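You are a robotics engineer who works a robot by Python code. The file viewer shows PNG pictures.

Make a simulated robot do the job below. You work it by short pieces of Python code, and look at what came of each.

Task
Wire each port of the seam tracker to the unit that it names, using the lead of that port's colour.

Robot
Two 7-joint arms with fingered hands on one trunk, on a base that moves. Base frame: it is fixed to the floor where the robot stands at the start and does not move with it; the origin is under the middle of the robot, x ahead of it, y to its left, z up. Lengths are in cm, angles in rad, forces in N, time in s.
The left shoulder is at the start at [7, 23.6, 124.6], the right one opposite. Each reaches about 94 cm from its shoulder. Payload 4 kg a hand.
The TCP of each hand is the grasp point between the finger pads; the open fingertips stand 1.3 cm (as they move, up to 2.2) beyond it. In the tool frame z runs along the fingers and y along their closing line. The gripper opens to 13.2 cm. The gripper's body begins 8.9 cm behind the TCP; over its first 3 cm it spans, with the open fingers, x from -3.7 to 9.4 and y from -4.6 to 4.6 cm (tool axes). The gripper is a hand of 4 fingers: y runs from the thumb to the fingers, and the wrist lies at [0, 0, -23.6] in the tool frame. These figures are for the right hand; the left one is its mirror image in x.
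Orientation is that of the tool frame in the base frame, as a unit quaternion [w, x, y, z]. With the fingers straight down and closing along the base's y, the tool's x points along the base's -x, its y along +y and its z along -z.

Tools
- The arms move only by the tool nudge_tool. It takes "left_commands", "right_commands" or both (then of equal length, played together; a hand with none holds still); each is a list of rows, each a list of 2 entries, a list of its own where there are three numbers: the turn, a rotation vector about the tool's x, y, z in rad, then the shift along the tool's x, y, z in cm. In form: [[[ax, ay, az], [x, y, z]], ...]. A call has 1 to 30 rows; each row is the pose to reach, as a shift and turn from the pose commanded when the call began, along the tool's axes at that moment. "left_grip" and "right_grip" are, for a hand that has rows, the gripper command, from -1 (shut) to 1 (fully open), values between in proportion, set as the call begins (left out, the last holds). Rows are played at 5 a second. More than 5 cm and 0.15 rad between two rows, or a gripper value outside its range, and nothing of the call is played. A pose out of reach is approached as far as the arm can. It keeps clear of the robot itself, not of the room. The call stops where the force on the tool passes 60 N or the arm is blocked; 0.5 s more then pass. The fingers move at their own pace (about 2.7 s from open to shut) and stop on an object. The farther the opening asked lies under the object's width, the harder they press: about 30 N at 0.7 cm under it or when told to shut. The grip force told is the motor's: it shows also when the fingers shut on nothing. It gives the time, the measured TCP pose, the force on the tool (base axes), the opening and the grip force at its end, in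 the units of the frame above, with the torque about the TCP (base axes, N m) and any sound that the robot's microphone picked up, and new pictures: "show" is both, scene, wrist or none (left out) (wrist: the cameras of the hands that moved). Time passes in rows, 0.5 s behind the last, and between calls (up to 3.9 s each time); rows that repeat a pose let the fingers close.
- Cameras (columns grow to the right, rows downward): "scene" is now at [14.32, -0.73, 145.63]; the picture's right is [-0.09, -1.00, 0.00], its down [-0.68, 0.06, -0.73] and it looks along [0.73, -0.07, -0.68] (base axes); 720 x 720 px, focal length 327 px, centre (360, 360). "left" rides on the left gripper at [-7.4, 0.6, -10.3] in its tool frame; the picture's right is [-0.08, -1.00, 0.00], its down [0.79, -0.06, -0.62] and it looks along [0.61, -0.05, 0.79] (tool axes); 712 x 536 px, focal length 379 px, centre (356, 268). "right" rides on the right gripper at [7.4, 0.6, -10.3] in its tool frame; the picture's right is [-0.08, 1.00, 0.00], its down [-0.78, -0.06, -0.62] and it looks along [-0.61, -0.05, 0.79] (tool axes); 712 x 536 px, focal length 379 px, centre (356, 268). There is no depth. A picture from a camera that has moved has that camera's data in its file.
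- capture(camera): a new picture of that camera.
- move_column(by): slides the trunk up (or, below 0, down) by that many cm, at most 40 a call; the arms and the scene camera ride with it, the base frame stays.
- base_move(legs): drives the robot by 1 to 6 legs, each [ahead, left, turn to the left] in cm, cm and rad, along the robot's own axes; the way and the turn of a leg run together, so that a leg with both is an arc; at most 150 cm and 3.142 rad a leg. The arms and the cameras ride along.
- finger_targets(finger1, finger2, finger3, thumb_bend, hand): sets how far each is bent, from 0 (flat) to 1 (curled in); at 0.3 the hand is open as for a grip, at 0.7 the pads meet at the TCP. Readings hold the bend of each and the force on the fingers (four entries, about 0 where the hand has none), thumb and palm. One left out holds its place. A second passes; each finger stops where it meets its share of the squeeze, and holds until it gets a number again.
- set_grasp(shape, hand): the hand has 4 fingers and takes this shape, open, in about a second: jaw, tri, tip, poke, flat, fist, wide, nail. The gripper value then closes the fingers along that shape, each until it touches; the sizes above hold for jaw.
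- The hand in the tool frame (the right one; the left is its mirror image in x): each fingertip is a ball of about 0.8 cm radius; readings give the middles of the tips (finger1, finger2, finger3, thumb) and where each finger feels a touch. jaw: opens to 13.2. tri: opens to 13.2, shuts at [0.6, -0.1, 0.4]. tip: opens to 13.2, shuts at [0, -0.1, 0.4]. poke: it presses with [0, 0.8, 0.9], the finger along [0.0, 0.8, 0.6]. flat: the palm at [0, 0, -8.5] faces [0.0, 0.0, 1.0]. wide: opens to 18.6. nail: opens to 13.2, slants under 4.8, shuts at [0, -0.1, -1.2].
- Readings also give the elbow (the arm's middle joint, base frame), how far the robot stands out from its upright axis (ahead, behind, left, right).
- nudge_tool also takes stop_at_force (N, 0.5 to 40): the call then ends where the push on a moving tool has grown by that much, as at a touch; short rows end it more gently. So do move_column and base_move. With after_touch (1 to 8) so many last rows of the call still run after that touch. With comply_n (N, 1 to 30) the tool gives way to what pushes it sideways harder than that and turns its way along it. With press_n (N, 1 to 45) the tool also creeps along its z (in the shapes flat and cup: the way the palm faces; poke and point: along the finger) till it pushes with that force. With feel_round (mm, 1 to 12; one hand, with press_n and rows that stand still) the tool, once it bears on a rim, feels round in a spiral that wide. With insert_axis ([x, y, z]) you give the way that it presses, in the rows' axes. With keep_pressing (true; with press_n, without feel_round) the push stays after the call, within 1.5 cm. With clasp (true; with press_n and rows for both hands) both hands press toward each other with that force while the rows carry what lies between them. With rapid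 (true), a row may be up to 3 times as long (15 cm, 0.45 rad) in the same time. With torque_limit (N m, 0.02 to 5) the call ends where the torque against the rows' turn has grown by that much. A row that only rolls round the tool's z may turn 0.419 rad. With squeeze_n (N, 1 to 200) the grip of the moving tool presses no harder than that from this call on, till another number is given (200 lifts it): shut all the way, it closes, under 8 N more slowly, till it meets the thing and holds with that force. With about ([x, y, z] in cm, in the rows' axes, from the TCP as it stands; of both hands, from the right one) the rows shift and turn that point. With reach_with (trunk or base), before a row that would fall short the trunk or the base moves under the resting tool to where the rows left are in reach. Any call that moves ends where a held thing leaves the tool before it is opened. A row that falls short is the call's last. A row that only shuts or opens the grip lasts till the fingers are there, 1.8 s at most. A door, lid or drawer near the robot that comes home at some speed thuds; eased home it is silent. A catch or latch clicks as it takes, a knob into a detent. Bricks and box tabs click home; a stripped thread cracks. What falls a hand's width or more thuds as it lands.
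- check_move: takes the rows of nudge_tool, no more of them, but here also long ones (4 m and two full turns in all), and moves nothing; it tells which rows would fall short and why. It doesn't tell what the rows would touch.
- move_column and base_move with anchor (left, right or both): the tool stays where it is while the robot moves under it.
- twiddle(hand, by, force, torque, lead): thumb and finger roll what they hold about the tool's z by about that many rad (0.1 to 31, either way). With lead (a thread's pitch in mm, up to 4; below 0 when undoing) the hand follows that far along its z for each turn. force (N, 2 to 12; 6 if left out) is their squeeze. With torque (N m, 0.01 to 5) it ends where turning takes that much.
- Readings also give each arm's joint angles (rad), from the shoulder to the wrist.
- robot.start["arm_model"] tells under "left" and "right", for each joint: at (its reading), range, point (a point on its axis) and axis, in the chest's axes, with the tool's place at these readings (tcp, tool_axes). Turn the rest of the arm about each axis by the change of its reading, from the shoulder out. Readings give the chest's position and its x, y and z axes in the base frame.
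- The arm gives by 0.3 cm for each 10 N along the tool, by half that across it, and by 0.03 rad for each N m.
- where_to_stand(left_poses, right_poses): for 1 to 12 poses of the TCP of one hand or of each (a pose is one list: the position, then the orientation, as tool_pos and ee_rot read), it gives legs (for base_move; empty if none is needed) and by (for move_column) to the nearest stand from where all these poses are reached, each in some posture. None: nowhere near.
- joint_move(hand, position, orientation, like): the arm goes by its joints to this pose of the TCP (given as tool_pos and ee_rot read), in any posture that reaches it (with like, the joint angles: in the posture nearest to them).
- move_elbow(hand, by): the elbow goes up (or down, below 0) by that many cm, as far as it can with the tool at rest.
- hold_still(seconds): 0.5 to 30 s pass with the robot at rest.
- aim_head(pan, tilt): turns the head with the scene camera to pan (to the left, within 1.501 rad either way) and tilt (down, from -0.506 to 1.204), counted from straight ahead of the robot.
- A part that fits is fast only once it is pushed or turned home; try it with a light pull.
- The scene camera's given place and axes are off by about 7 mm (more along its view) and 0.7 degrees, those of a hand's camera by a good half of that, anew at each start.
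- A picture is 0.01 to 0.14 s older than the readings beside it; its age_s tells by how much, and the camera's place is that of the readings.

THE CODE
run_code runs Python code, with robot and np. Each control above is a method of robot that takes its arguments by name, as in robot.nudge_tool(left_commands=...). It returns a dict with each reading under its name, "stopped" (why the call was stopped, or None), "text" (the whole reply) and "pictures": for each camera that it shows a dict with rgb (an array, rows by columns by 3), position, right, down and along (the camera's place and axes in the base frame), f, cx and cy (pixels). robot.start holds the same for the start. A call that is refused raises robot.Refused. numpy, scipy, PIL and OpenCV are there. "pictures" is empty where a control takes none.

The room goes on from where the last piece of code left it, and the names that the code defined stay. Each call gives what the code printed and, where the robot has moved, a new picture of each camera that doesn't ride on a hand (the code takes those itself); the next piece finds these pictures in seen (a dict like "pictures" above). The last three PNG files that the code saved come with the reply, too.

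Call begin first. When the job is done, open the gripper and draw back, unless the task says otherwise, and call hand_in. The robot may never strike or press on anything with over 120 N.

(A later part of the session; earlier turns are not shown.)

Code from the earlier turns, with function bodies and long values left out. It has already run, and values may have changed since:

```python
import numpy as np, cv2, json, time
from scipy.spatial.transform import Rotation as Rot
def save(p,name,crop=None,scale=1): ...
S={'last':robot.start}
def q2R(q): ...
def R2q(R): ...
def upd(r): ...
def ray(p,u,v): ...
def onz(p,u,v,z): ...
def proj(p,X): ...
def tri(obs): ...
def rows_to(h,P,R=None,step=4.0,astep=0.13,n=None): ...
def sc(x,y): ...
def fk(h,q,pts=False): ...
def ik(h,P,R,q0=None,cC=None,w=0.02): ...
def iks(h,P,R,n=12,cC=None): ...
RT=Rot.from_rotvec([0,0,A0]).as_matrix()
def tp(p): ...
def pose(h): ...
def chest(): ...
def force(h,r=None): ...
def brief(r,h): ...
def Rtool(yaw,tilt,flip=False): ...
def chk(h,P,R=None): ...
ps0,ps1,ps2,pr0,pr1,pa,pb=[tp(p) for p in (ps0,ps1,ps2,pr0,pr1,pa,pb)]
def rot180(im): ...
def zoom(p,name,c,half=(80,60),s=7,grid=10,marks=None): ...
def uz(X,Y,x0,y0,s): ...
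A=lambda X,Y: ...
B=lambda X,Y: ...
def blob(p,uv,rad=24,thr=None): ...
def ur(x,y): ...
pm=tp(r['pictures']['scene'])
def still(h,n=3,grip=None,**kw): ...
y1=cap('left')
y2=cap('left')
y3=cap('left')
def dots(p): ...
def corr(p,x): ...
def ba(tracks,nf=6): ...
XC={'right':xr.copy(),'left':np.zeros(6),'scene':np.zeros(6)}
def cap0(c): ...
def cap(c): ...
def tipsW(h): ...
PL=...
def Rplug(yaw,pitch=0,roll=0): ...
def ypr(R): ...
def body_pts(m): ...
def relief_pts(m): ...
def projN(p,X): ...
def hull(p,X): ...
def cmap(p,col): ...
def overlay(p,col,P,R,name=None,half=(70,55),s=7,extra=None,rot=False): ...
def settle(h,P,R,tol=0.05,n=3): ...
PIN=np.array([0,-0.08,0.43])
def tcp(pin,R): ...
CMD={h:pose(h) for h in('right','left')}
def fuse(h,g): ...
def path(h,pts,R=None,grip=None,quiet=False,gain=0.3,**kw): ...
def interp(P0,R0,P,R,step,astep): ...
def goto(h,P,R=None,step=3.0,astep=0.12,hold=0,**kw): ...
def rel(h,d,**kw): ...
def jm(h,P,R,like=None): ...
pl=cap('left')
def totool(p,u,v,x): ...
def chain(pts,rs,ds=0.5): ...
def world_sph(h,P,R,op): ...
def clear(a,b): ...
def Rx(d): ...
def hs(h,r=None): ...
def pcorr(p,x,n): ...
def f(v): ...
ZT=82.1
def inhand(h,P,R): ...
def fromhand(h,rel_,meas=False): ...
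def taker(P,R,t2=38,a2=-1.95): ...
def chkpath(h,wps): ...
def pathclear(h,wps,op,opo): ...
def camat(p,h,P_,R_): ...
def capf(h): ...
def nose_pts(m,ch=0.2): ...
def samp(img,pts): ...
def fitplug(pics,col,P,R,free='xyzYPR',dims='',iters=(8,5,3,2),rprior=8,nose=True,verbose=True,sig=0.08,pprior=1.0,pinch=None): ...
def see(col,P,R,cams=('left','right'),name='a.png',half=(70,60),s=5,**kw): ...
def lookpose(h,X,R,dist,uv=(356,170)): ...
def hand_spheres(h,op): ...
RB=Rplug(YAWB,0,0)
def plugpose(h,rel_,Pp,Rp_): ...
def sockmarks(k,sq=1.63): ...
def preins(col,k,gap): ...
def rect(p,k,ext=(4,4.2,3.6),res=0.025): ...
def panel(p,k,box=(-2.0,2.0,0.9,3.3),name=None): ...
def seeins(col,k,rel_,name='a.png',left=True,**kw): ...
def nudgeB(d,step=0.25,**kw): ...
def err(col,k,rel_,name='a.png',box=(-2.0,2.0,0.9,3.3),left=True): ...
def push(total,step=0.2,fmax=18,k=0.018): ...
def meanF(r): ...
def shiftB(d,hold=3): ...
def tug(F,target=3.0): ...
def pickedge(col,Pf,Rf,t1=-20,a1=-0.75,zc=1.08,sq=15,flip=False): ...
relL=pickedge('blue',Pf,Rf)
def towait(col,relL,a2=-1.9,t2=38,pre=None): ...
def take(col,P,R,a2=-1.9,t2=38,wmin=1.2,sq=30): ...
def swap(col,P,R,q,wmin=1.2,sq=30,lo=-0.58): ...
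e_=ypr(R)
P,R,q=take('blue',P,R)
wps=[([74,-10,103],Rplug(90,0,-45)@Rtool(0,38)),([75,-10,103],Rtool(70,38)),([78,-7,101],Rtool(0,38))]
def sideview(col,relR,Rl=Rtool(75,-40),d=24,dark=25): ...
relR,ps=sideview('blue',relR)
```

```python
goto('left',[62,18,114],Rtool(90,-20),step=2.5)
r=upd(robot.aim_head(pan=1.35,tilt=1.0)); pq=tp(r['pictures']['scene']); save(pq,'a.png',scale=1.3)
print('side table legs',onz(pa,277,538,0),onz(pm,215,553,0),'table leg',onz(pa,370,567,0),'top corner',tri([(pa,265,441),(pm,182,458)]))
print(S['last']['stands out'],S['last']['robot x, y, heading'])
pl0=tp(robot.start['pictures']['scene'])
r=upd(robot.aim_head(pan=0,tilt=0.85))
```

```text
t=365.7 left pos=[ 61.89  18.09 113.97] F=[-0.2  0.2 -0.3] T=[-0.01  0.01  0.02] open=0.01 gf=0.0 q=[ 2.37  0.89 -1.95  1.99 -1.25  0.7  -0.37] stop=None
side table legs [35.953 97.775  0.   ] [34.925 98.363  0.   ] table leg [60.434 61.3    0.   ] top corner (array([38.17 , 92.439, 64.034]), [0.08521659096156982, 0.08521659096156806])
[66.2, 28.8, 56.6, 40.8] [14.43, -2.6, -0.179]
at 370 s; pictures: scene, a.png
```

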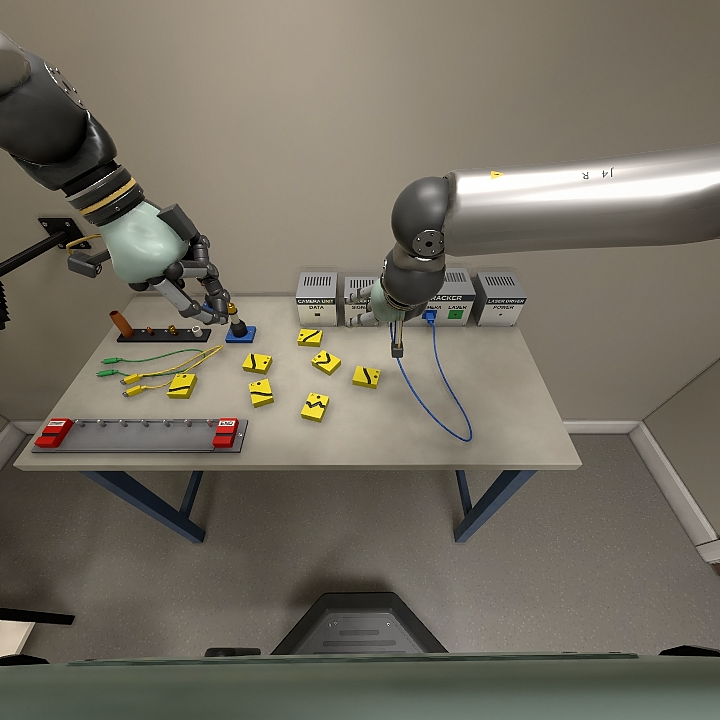

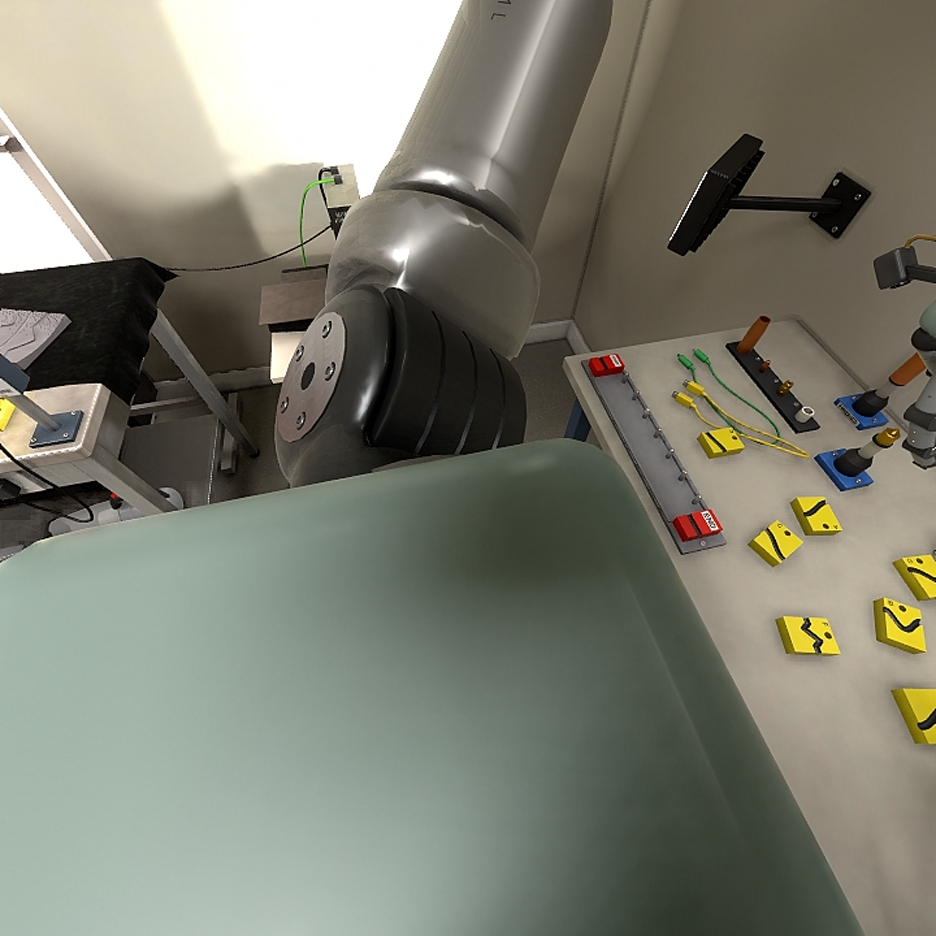

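```python
def bmove(legs,**kw):
    r=upd(robot.base_move(legs=legs,**kw))
    for h in('right','left'): CMD[h]=pose(h); brief(r,h)
    x=r['robot x, y, heading']; print('base',(RT.T@[x[0],x[1],0])[:2],x[2]); return r
goto('right',[80,-7,104],step=1.5)
r=bmove([[0,17,0]]); hs('right')
```

```text
t=370.6 right pos=[ 79.98  -6.87 104.03] F=[-0.3  0.1  0.1] T=[ 0.01 -0.01 -0.01] open=1.34 gf=29.7 q=[ 1.93  0.39 -1.82  1.8  -1.27 -0.36  1.39] stop=None
t=372.9 right pos=[ 79.97   9.79 104.01] F=[ 0.4 -0.7 -0.1] T=[ 0.02  0.   -0.01] open=1.34 gf=30.1 q=[ 1.93  0.39 -1.82  1.8  -1.27 -0.36  1.39] stop=None
t=372.9 left pos=[ 61.99  34.93 114.  ] F=[-0.3  0.4  0.8] T=[ 0.03 -0.    0.02] open=0.01 gf=0.1 q=[ 2.37  0.89 -1.95  1.99 -1.25  0.7  -0.36] stop=None
base [14.792 16.739] -0.185
right tip open 1.34 gf 30.1 bend [0.23, 0.67, 0.24, 0.66] ff [0.0, 28.8, 0.0, 0.0, 28.9, 0.0] tips [[2.25, 8.15, 0.3], [0.0, 1.41, 0.47], [-2.35, 8.11, 0.31], [-0.01, -1.37, 0.25]]
at 373 s; pictures: scene
```

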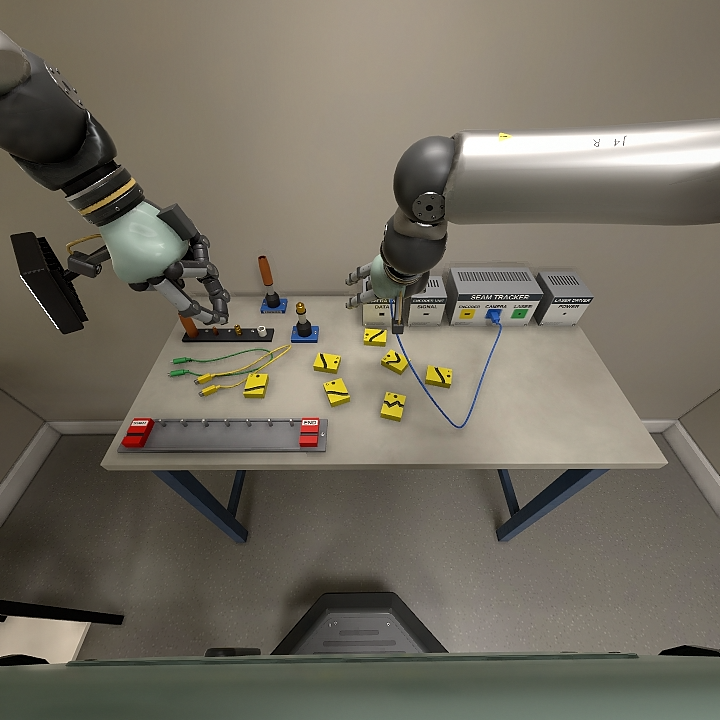

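```python
def path(h,pts,R=None,grip=None,quiet=False,gain=0.3,**kw):
    p0,R0=CMD[h]; rows=[]
    for q in pts:
        if isinstance(q,tuple): P,Rq=q
        else: P,Rq=q,(R if R is not None else R0)
        rows.append([Rot.from_matrix(R0.T@Rq).as_rotvec().tolist(),(R0.T@(np.array(P,float)-p0)).tolist()])
    a={h+'_commands':rows}
    if grip is not None: a[h+'_grip']=grip
    r=upd(robot.nudge_tool(**a,**kw))
    CMD[h]=(np.array(P,float),Rq)
    if r['stopped'] or (gain>0 and np.linalg.norm(pose(h)[0]-P)>0.6) or 'press_n' in kw or 'comply_n' in kw: CMD[h]=pose(h)
    else: fuse(h,gain)
    if not quiet: brief(r,h)
    S['heard']=[l for l in r['text'].split('\n') if 'heard' in l]
    for l in r['text'].split('\n'):
        if 'heard' in l or 'short' in l: print('  >>',l)
    return r
T,Rh=plugpose('right',relR,preins('blue','data',4)+[0,0,6],RB)
goto('right',T,Rh,step=1.5)
T,Rh=plugpose('right',relR,preins('blue','data',3),RB)
goto('right',T,Rh,step=1,hold=1,stop_at_force=4)
pR=capf('right'); save(rot180(pR['rgb']),'b.png',scale=1.4)
e=err('blue','data',relR,left=False)
```

```text
t=376.0 right pos=[86.62 10.34 92.67] F=[0.3 0.2 0.2] T=[-0.    0.02 -0.01] open=1.34 gf=29.8 q=[ 1.72  0.32 -1.93  1.5  -0.98 -0.42  1.12] stop=None
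t=379.0 right pos=[87.73 10.34 86.71] F=[-0.7 -0.7  0.3] T=[ 0.   -0.01  0.  ] open=1.34 gf=30.2 q=[ 1.62  0.29 -1.99  1.4  -0.84 -0.45  1.04] stop=None
panel data shift [-0.002 -0.275  0.1  ] score 0.98
nose tip - socket (in,left,up) [-2.98  0.32 -0.1 ] ypr [ 0.  -0.1  0. ]
at 379 s; pictures: scene, b.png, a.png
```

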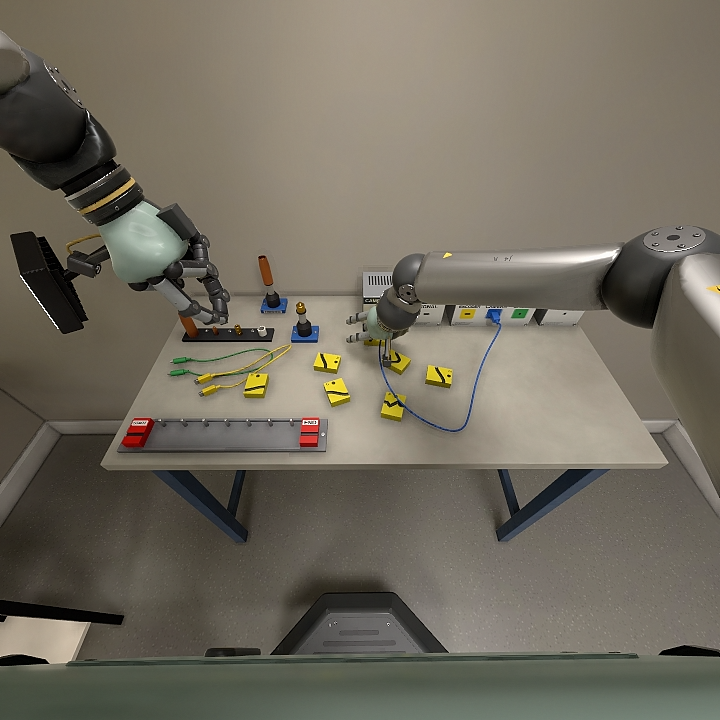

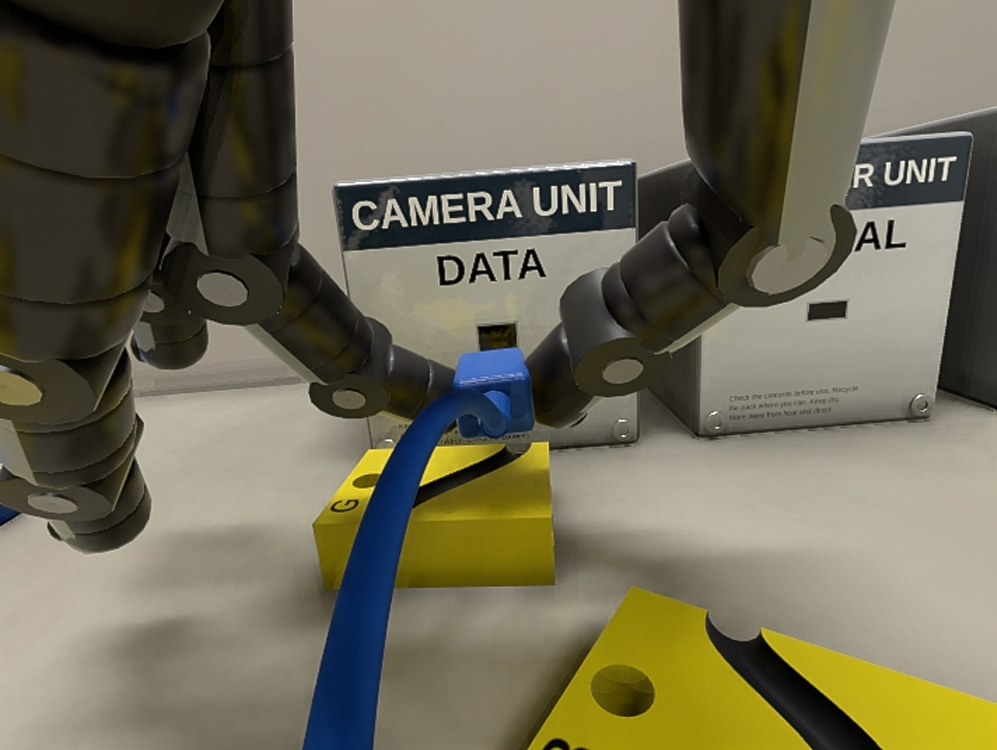

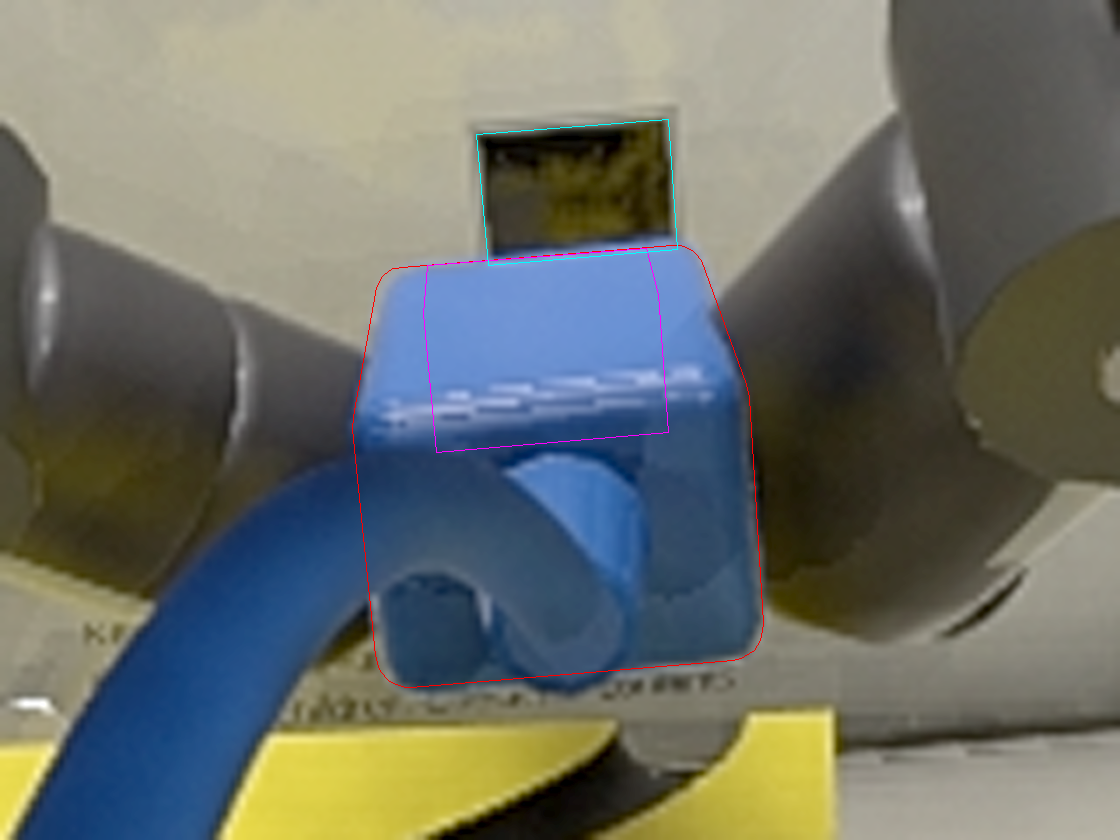

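```python
def approach(col,k,relR,e,gaps=(1.2,0.45),left=False,box=(-2.0,2.0,0.9,3.3)):
    for g in gaps:
        nudgeB([-g-e[0],-e[1],-e[2]],step=0.4,hold=1,stop_at_force=4)
        e=err(col,k,relR,left=left,box=box)
    if max(abs(e[1]),abs(e[2]))>0.04:
        nudgeB([0.05,-e[1],-e[2]],hold=1); e=err(col,k,relR,left=left,box=box)
    return e
r=upd(robot.finger_targets(hand='right',finger1=0,finger3=0)); hs('right')
e=approach('blue','data',relR,e)
```

```text
right fingers open 10.37 gf 29.1 bend [0.01, 0.67, 0.0, 0.66] ff [0.0, 29.1, 0.1, 0.0, 29.0, 0.1] tips [[2.29, 10.12, -1.17], [0.0, 1.41, 0.47], [-2.31, 10.22, -1.28], [-0.01, -1.37, 0.25]]
t=381.5 right pos=[89.45  9.9  86.88] F=[-0.4 -0.2 -0.4] T=[ 0.01 -0.01  0.03] open=10.07 gf=28.6 q=[ 1.61  0.28 -1.98  1.33 -0.82 -0.41  1.  ] stop=None
panel data shift [-0.002 -0.2    0.025] score 0.97
nose tip - socket (in,left,up) [-1.2  -0.08  0.07] ypr [ 0.  -0.1  0. ]
t=382.5 right pos=[90.14 10.08 86.77] F=[ 0.1  0.5 -1.4] T=[-0.03  0.01 -0.01] open=10.07 gf=29.0 q=[ 1.6   0.26 -1.98  1.29 -0.82 -0.4   0.98] stop=None
panel data shift [-0.002 -0.225  0.075] score 0.97
nose tip - socket (in,left,up) [-0.45  0.03 -0.05] ypr [ 0.  -0.1  0. ]
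t=383.3 right pos=[90.34  9.98 86.75] F=[-0.4  0.4 -0.5] T=[ 0.01 -0.02 -0.02] open=10.07 gf=29.1 q=[ 1.6   0.26 -1.98  1.29 -0.81 -0.39  0.98] stop=None
panel data shift [-0.002 -0.2    0.1  ] score 0.97
nose tip - socket (in,left,up) [-0.4  -0.03 -0.02] ypr [ 0.  -0.1  0. ]
at 384 s; pictures: scene, a.png
```

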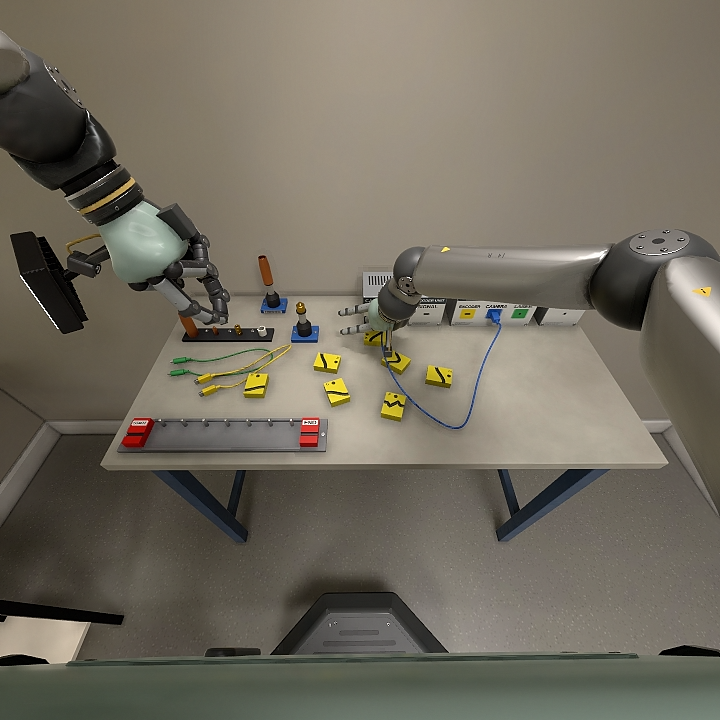

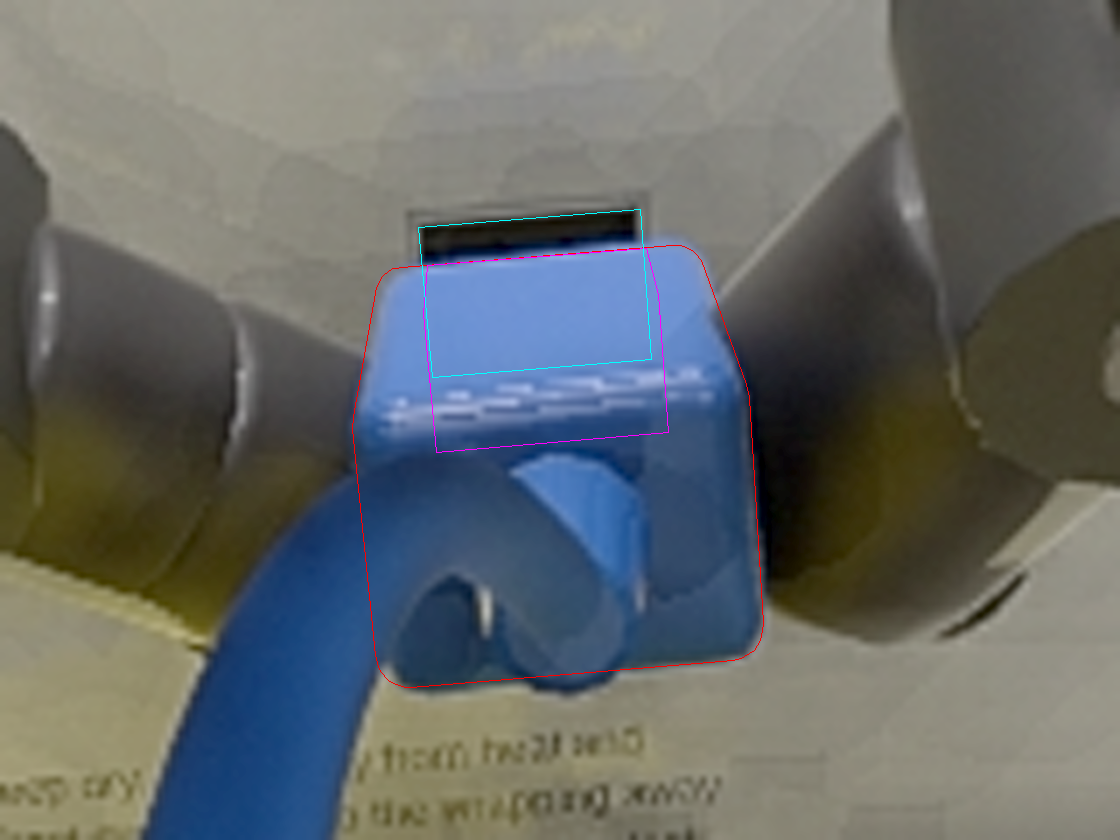

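```python
def push(total,step=0.2,fmax=18,k=0.018,early=(0.9,6)):
    done=0; F=np.zeros(3); snap=False
    while done<total-1e-6:
        lat=np.clip(F[1:]*k,-0.08,0.08)
        r=nudgeB([step,lat[0],lat[1]],step=0.12,hold=3,quiet=True); done+=step
        F=meanF(r); snap=snap or bool(S['heard'])
        print(round(done,2),'pos',pose('right')[0].round(2),'F',F.round(1),'ff',r['right_finger forces'],r['stopped'])
        if r['stopped'] or -F[0]>fmax or (done<early[0] and -F[0]>early[1]) or (snap and -F[0]>13): break
    return F,snap
F,snap=push(2.8,early=(1.05,6))
e=err('blue','data',relR,left=False)
```

```text
0.2 pos [90.42  9.96 86.67] F [ 0.1 -0.1 -0.2] ff [0.0, 29.1, 0.0, 0.1, 28.9, 0.1] None
0.4 pos [90.46 10.02 86.82] F [-0.3 -0.1 -0.3] ff [0.0, 29.0, 0.0, 0.0, 29.0, 0.0] None
0.6 pos [90.76  9.96 86.78] F [ 0.  -0.1  0. ] ff [0.0, 29.1, 0.1, 0.1, 29.0, 0.0] None
0.8 pos [91.02  9.93 86.85] F [-0.4  0.4 -0.2] ff [0.0, 29.2, 0.0, 0.0, 28.8, 0.0] None
1.0 pos [91.25  9.96 86.7 ] F [-2.6  0.4  0.1] ff [0.1, 29.5, 0.0, 0.2, 28.8, 0.0] None
1.2 pos [91.39  9.95 86.64] F [-3.8 -0.1  0.1] ff [0.0, 29.4, 0.0, 0.0, 29.2, 0.0] None
1.4 pos [91.51  9.97 86.69] F [-3.1  0.1 -0.1] ff [0.0, 29.2, 0.0, 0.0, 29.5, 0.0] None
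1.6 pos [91.57  9.98 86.72] F [-5.4  0.3 -0.4] ff [0.0, 29.5, 0.0, 0.0, 29.2, 0.1] None
1.8 pos [91.78 10.01 86.72] F [-8.7 -0.1  0.5] ff [0.0, 29.4, 0.0, 0.0, 29.9, 0.0] None
2.0 pos [91.88  9.97 86.72] F [-10.8  -0.7  -0.5] ff [0.0, 29.5, 0.0, 0.0, 30.3, 0.0] None
  >> heard: snap
2.2 pos [92.06 10.04 86.8 ] F [-8.6  0.1  0.2] ff [0.0, 29.6, 0.0, 0.0, 29.8, 0.0] None
2.4 pos [92.25 10.   86.79] F [-9.9 -0.1 -0.2] ff [0.0, 29.6, 0.0, 0.0, 29.9, 0.0] None
2.6 pos [92.28  9.98 86.78] F [-14.4  -0.9   0.6] ff [0.0, 29.6, 0.1, 0.0, 30.8, 0.0] None
panel data shift [-0.002 -0.25   0.125] score 0.79
nose tip - socket (in,left,up) [ 2.2   0.02 -0.07] ypr [ 0.  -0.1  0. ]
at 398 s; pictures: scene, a.png
```

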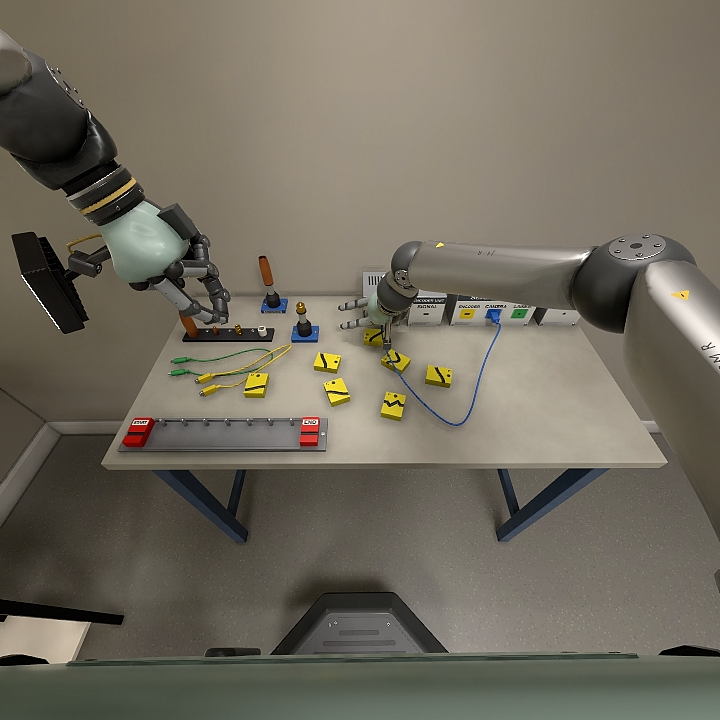

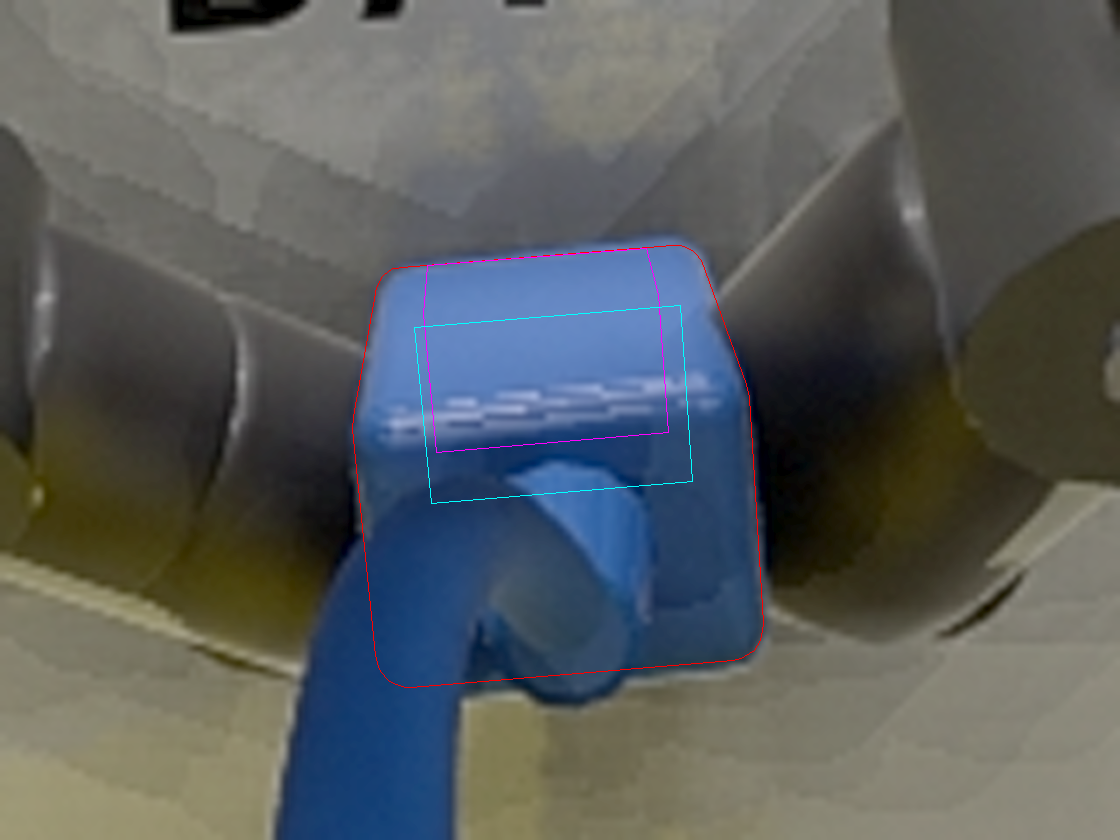

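```python
def finish(F,openb=0.6):
    F=tug(F); F=shiftB([0.3,0,0])
    r=upd(robot.finger_targets(hand='right',finger2=openb,thumb_bend=openb)); hs('right')
    CMD['right']=pose('right')
    rel('right',[-1.5,0,4],step=0.7,stop_at_force=5)
    rel('right',[-4,-2,4],step=1.5)
    p=capf('right'); save(rot180(p['rgb']),'b.png',scale=1.4); return p
p=finish(F)
```

```text
pos [92.25  9.99 86.77] F [-9.  -0.4  1.1] None
pos [92.21  9.98 86.8 ] F [-2.3  0.3 -1.2] None
pos [92.15  9.92 86.85] F [ 0.7  0.6 -0.9] None
pos [92.13  9.92 86.84] F [4.  0.8 0.1] None
pos [92.14  9.93 86.84] F [0.4 0.9 0.4] None
pos [92.17  9.93 86.83] F [-4.1  0.2  0.5] None
right fingers open 11.85 gf 0.0 bend [0.0, 0.6, 0.0, 0.6] ff [0.1, 0.0, 0.0, 0.0, 0.0, 0.0] tips [[2.28, 10.4, -1.31], [0.01, 2.41, 0.6], [-2.3, 10.43, -1.3], [-0.02, -2.63, 0.26]]
t=406.8 right pos=[90.85  9.99 90.79] F=[ 0.1 -1.   0. ] T=[-0.02  0.02  0.02] open=11.8 gf=0.0 q=[ 1.68  0.26 -1.97  1.3  -0.87 -0.34  1.  ] stop=None
t=407.9 right pos=[86.91  7.94 94.8 ] F=[-0.2 -0.2  0.9] T=[ 0.01 -0.02 -0.03] open=11.8 gf=0.0 q=[ 1.76  0.39 -1.93  1.54 -0.98 -0.39  1.09] stop=None
at 408 s; pictures: scene, b.png
```

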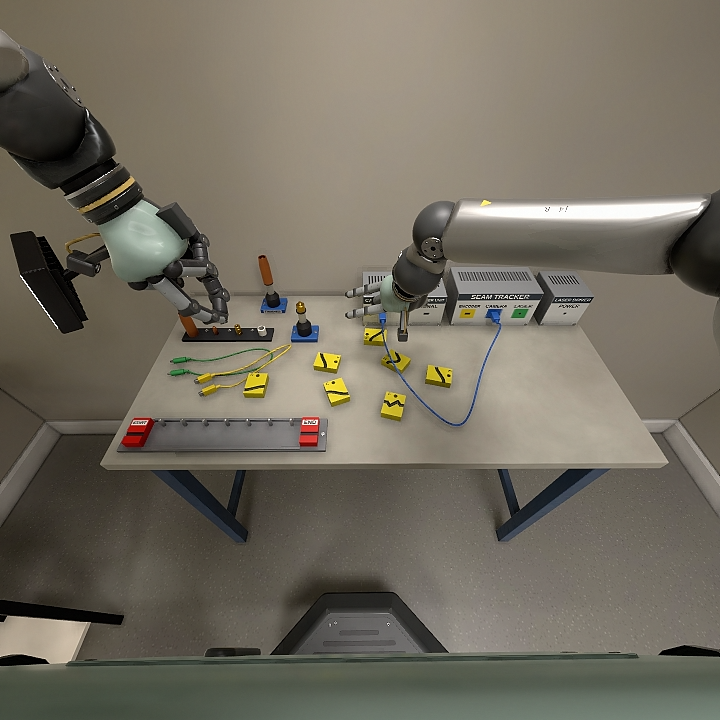

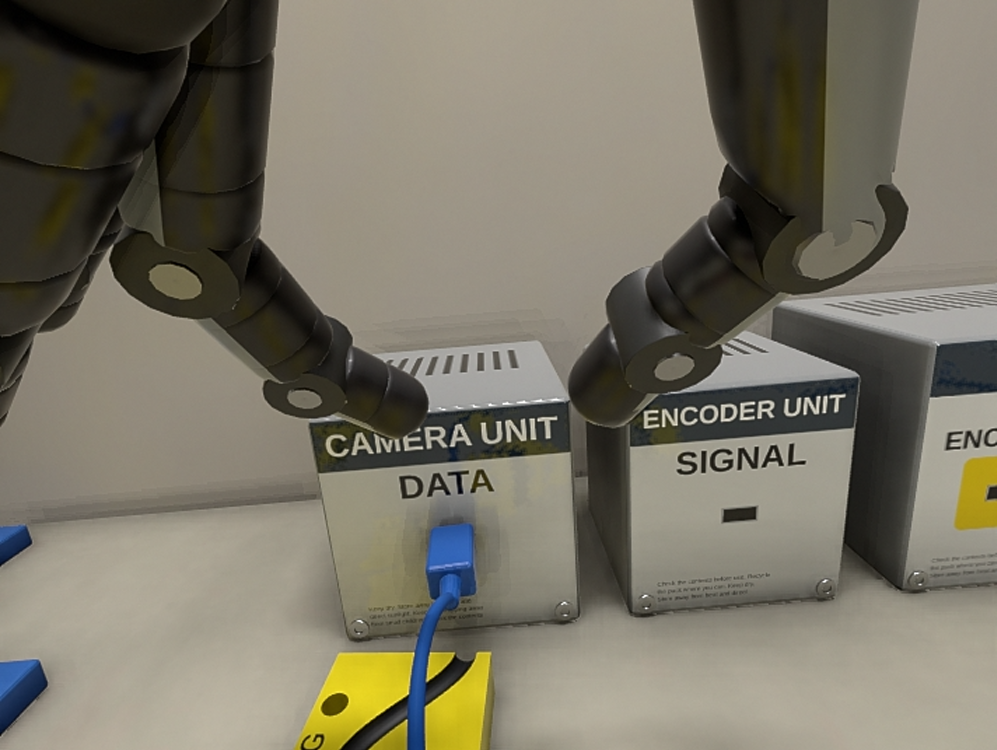

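```python
goto('right',[66,-14,108],Rtool(30,20))
r=upd(robot.set_grasp(shape='tip',hand='right')); still('right',8,-0.58)
r=upd(robot.set_grasp(shape='tip',hand='left')); still('left',8,-0.66); hs('left')
ys=[corr(p,XC['left']) for p in (y1,y2,y3)]+[pl_ if False else corr(pl['raw'],XC['left'])]
u6=lambda x,y:(711-x/1.6,535-y/1.6)
def tri3(a,b,c): return tri([(ys[0],*u6(*a)),(ys[1],*u6(*b)),(ys[2],*u6(*c))])
for n,a in dict(yn_tip=((522,708),(624,712),(624,592)),yn_rel=((615,640),(742,615),(626,470)),yf_tip=((468,626),(540,600),(496,586)),yf_rel=((556,569),(654,521),(513,464)),gn_tip=((303,582),(312,542),(248,746)),gn_rel=((408,556),(452,508),(350,597)),gf_tip=((299,510),(308,450),(140,686)),gf_rel=((397,487),(434,423),(250,551))).items():
    print(n,tri3(*a))
print('pin',tri([(ys[2],*u6(893,746)),(ys[3],362/1.5,93/1.5)]), tri([(ys[2],*u6(893,746)),(ys[3],323/1.5,177/1.5)]))
for uv in [(362,93),(323,177),(290,246),(262,308)]: print(onz(ys[3],uv[0]/1.5,uv[1]/1.5,84.2))
```

```text
t=411.4 right pos=[ 65.77 -14.04 108.08] F=[-0.9 -0.2  0.1] T=[-0.01  0.03  0.  ] open=11.8 gf=0.1 q=[ 2.31  1.17 -1.99  2.08 -1.34  0.24  0.41] stop=None
left tip open 2.16 gf 0.2 bend [0.01, 0.63, 0.01, 0.63] ff [0.1, 0.1, 0.0, 0.0, 0.0, 0.1] tips [[-2.28, 10.24, -1.18], [-0.07, 1.96, 0.53], [2.37, 10.3, -1.19], [-0.02, -2.09, 0.46]]
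yn_tip (array([71.673, 51.724, 82.976]), [0.11605671535055781, 0.06988392774329925, 0.04958181159572921])
yn_rel (array([73.961, 47.827, 83.033]), [0.07375251862007703, 0.05212320160154038, 0.05342490189351823])
yf_tip (array([75.07 , 53.806, 82.907]), [0.11503318801651982, 0.08529599997447392, 0.03424956239525145])
yf_rel (array([77.294, 49.948, 83.135]), [0.01702027447609315, 0.040899833916697076, 0.025561203105752446])
gn_tip (array([77.805, 61.111, 82.645]), [0.09887964904738282, 0.09704961937913402, 0.02268981515995502])
gn_rel (array([78.723, 56.606, 82.571]), [0.07465308161161606, 0.06817268248176271, 0.025564304342750394])
gf_tip (array([81.457, 61.837, 82.848]), [0.054390511022774014, 0.07500229969582864, 0.02882491922157031])
gf_rel (array([82.489, 57.385, 82.671]), [0.04474735636825148, 0.08796596419569735, 0.04580552138708744])
pin (array([61.598, 45.776, 73.328]), [1.7141711727487579, 1.7141711727487599]) (array([66.223, 52.564, 95.657]), [3.9295708201108006, 3.9295708201108073])
[64.018 47.598 84.2  ]
[63.961 43.085 84.2  ]
[63.863 38.699 84.2  ]
[63.839 34.174 84.2  ]
at 422 s; pictures: scene
```

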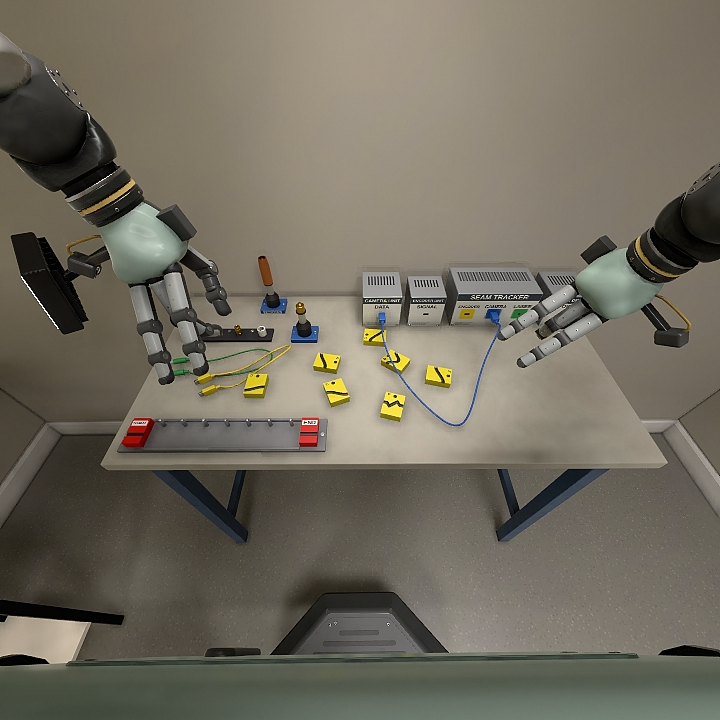

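```python
PL['yellow'].update(L=2.6,W=1.6,H=0.95,nl=0.95,nw=1.2,nh=0.47)
PL['green'].update(L=2.7,W=1.15,H=1.15,nl=0.95,nw=0.52,nh=0.52)
d=np.array([-0.505,0.863,0])
Pn,Rn,m=fitplug(ys[:3],'yellow',np.array([71.67,51.72,82.93])-0.9*d,Rplug(120.4,0,-90),dims='LWHlwh',iters=(6,4,3,2,2))
Pfar,Rfar,m2=fitplug(ys[:3],'yellow',np.array([75.07,53.8,82.93])-0.9*d,Rplug(120,0,-90),dims='LWHlwh',iters=(6,4,3,2,2))
for k in ['L','W','H','nl','nw','nh']: PL['yellow'][k]=float(m[k])
save(np.hstack([overlay(p,'yellow',Pn,Rn,half=(50,50),s=5) for p in ys[:3]]),'a.png')
R1=Rtool(120,-20); print(ik('left',[72.5,51,84],R1))
chkpath('left',[([71,53,92],R1),([72.6,50.3,84],R1)])
```

```text
yellow P [72.101 51.051 83.036] ypr [121.2  -1.8 -89.6] sd [0.07 0.07 0.24 0.3  1.63 0.64] n 240 med 0.19 T [[0.08, -0.03, 0.02], [-0.06, 0.04, -0.02], [-0.02, -0.01, 0.0]] {'L': 2.67, 'W': 1.68, 'H': 0.92, 'nl': 0.93, 'nw': 1.31, 'nh': 0.4}
yellow P [75.497 53.135 82.989] ypr [121.8  -0.3 -90.8] sd [0.11 0.06 0.25 0.62 2.05 2.12] n 256 med 0.19 T [[0.08, -0.0, 0.03], [-0.07, 0.01, -0.03], [-0.01, -0.0, -0.0]] {'L': 2.71, 'W': 1.6, 'H': 0.97, 'nl': 0.94, 'nw': 1.24, 'nh': 0.44}
(array([ 1.454,  1.079, -1.712,  1.554, -1.031,  0.138, -0.558]), np.float64(6.91422358647961e-05), np.float64(0.43518660946036447))
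6 every row is in reach
at 422 s; pictures: scene, a.png
```

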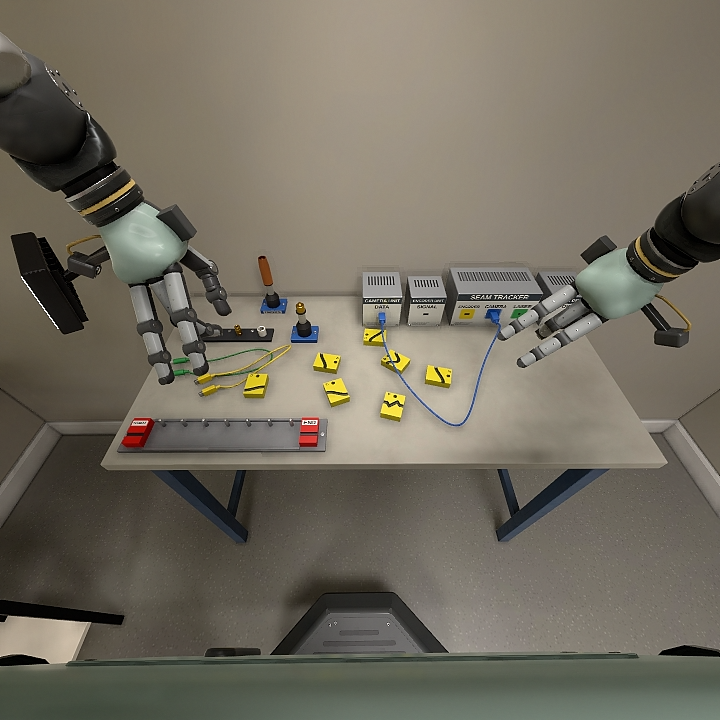

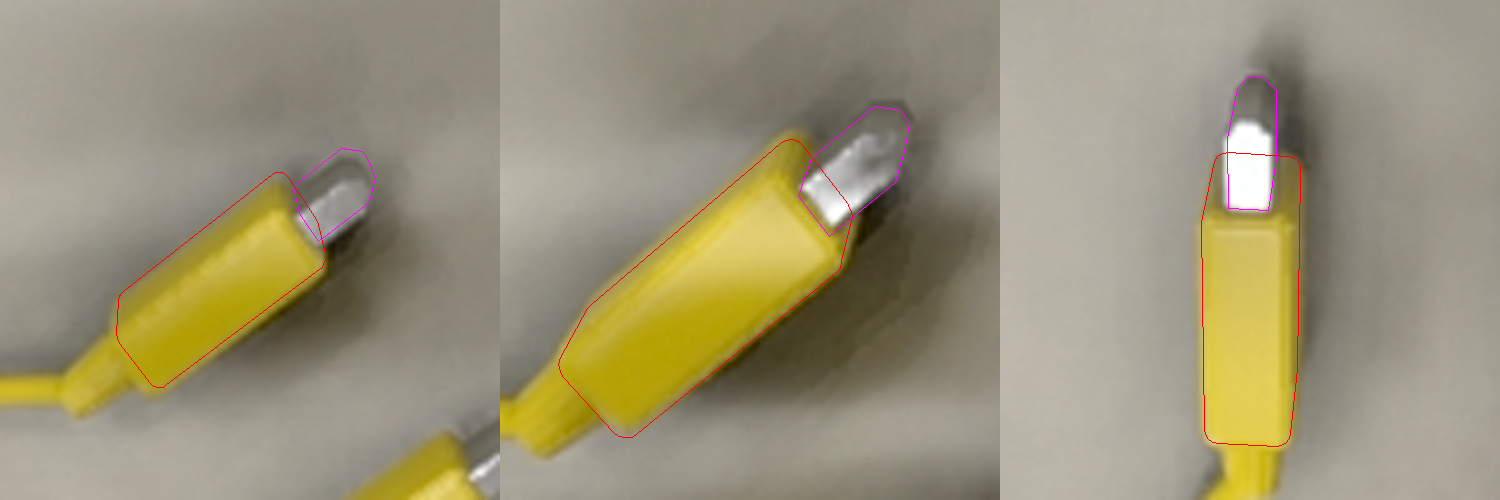

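```python
PL['yellow'].update(L=2.7,W=1.65,H=0.95,nl=0.93,nw=1.25,nh=0.44)
R1=Rtool(121,-15)
goto('left',[71,52.5,98],R1)
goto('left',[71.6,51.9,89],R1,step=1.5,hold=1)
p1=capf('left'); save(p1,'b.png',scale=1.4)
Pn=np.array([72.1,51.05,82.93]); Pn,Rn,_=fitplug([p1],'yellow',Pn,Rplug(121,0,-90),free='xyY',sig=0.01)
overlay(p1,'yellow',Pn,Rn,'a.png',half=(90,70),s=5)
```

```text
t=424.0 left pos=[70.89 52.67 98.09] F=[-0.6  0.6  0. ] T=[-0.03  0.    0.  ] open=2.16 gf=0.0 q=[ 2.12  1.06 -2.18  1.71 -1.17  0.34 -0.37] stop=None
t=425.9 left pos=[71.7  51.89 88.94] F=[-1.   0.   0.1] T=[ 0.04 -0.01 -0.01] open=2.16 gf=0.1 q=[ 1.89  1.04 -2.15  1.66 -1.    0.23 -0.39] stop=None
yellow P [72.045 51.019 82.93 ] ypr [121.4  -0.  -90. ] sd [0.02 0.02 0.37] n 108 med 0.15 T [[-0.0, -0.0, -0.0]] {}
at 426 s; pictures: scene, b.png, a.png
```

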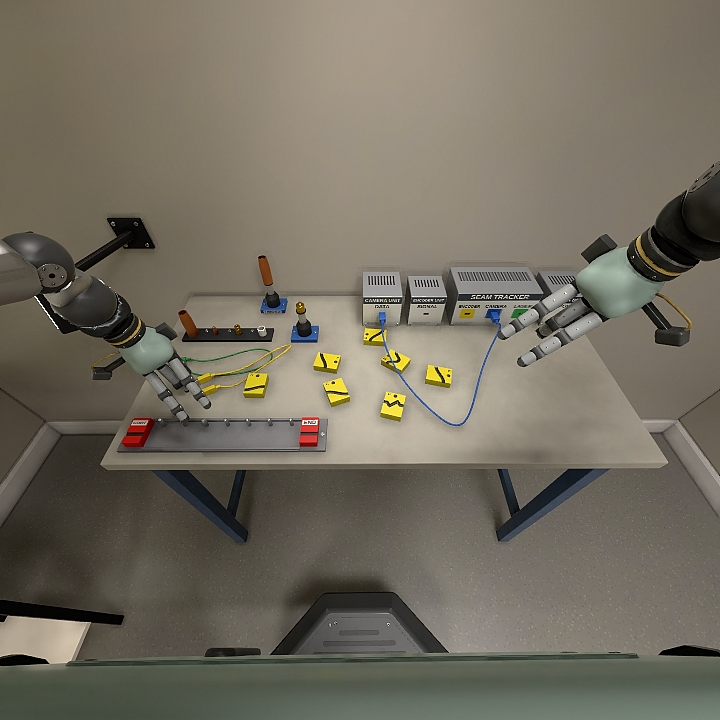

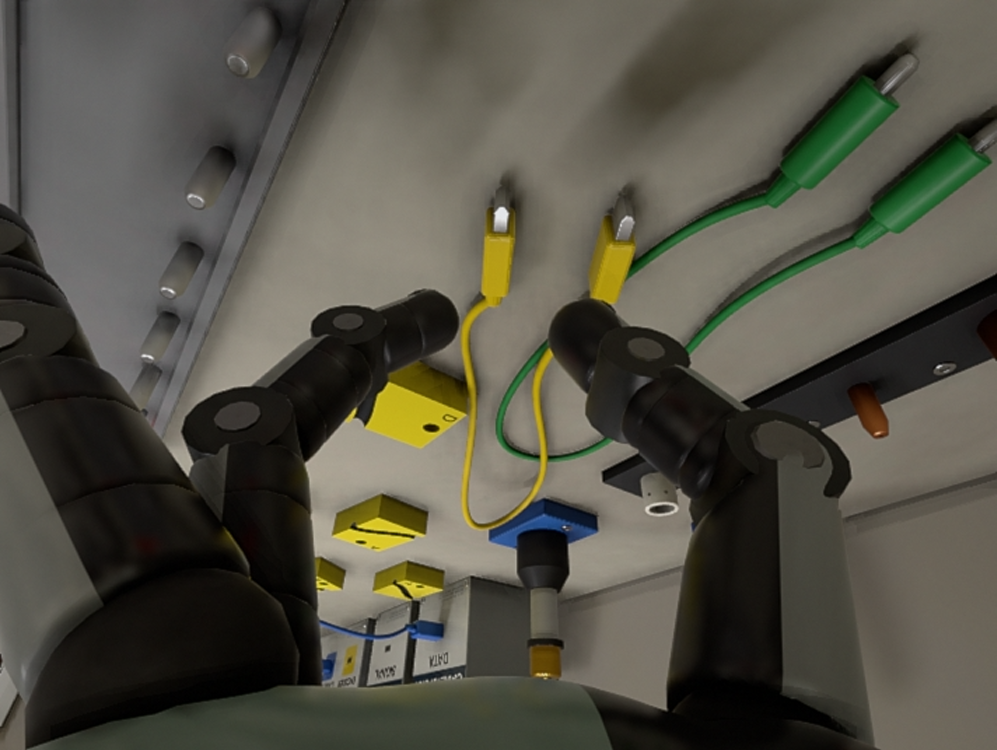

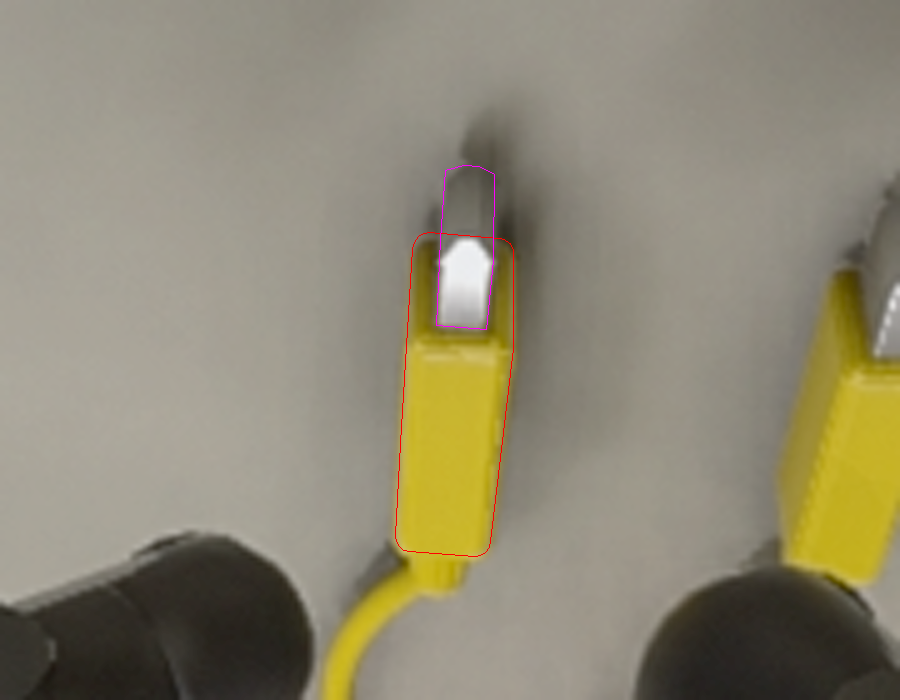

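```python
def pickedge(col,Pf,Rf,t1=-20,a1=-0.7,zc=1.05,flip=False,h='left',free='xyY'):
    yaw=ypr(Rf)[0]; R1=Rtool(yaw,t1,flip); G=Pf+Rf@[a1,0,0]; G[2]=ZT+zc
    goto(h,tcp(G,R1)-2.5*R1[:,2],R1,step=1.5,hold=1)
    p=capf(h); Pf,Rf,_=fitplug([p],col,Pf,Rf,free=free,sig=0.01); a=overlay(p,col,Pf,Rf,half=(90,70),s=4)
    G=Pf+Rf@[a1,0,0]; G[2]=ZT+zc
    r=goto(h,tcp(G,R1),R1,step=0.4,stop_at_force=3); hs(h)
    p=capf(h); b=overlay(p,col,Pf,Rf,half=(90,70),s=4); save(np.hstack([a,b]),'a.png')
    return Pf,Rf,r
def pinch(h,b=0.8):
    r=upd(robot.finger_targets(hand=h,finger1=0,finger3=0,finger2=b,thumb_bend=b)); hs(h)
    r=upd(robot.hold_still(seconds=1)); hs(h); brief(r,h); return r
Pn,Rn,r=pickedge('yellow',Pn,Rn,t1=-15)
if not r['stopped']:
    relL=inhand('left',Pn,Rn); pinch('left')
    overlay(capf('left'),'yellow',Pn,Rn,'b.png',half=(90,70),s=5)
```

```text
t=427.1 left pos=[72.02 51.05 85.83] F=[-0.3  0.6  0.3] T=[0.02 0.   0.02] open=2.16 gf=0.0 q=[ 1.82  1.01 -2.15  1.64 -0.94  0.2  -0.37] stop=None
yellow P [72.033 51.092 82.93 ] ypr [121.9  -0.  -90. ] sd [0.02 0.02 0.33] n 129 med 0.36 T [[-0.0, 0.0, -0.0]] {}
t=429.0 left pos=[72.32 50.59 83.65] F=[2.  1.1 2. ] T=[-0.17  0.18  0.02] open=2.16 gf=0.2 q=[ 1.76  0.97 -2.16  1.6  -0.89  0.2  -0.37] stop=None
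left tip open 2.16 gf 0.2 bend [0.01, 0.63, 0.0, 0.63] ff [0.1, 0.0, 2.6, 0.0, 0.0, 0.0] tips [[-2.28, 10.24, -1.18], [-0.07, 1.96, 0.53], [2.33, 10.32, -1.39], [-0.02, -2.09, 0.46]]
left fingers open 9.52 gf 10.4 bend [0.0, 0.64, 0.02, 0.69] ff [0.1, 8.9, 2.2, 0.1, 8.8, 0.1] tips [[-2.35, 10.43, -1.28], [-0.02, 1.73, 0.56], [2.34, 10.17, -1.22], [0.01, -0.39, -0.24]]
left fingers open 9.4 gf 9.3 bend [0.0, 0.63, 0.01, 0.71] ff [0.0, 7.8, 3.0, 0.0, 7.7, 0.1] tips [[-2.35, 10.43, -1.28], [0.01, 1.9, 0.54], [2.34, 10.17, -1.22], [-0.05, -0.32, -0.25]]
t=431.5 left pos=[72.39 50.63 83.53] F=[2.4 1.4 2.3] T=[-0.09  0.17  0.1 ] open=9.4 gf=9.3 q=[ 1.76  0.97 -2.16  1.6  -0.89  0.2  -0.37] stop=None
at 431 s; pictures: scene, a.png, b.png
```

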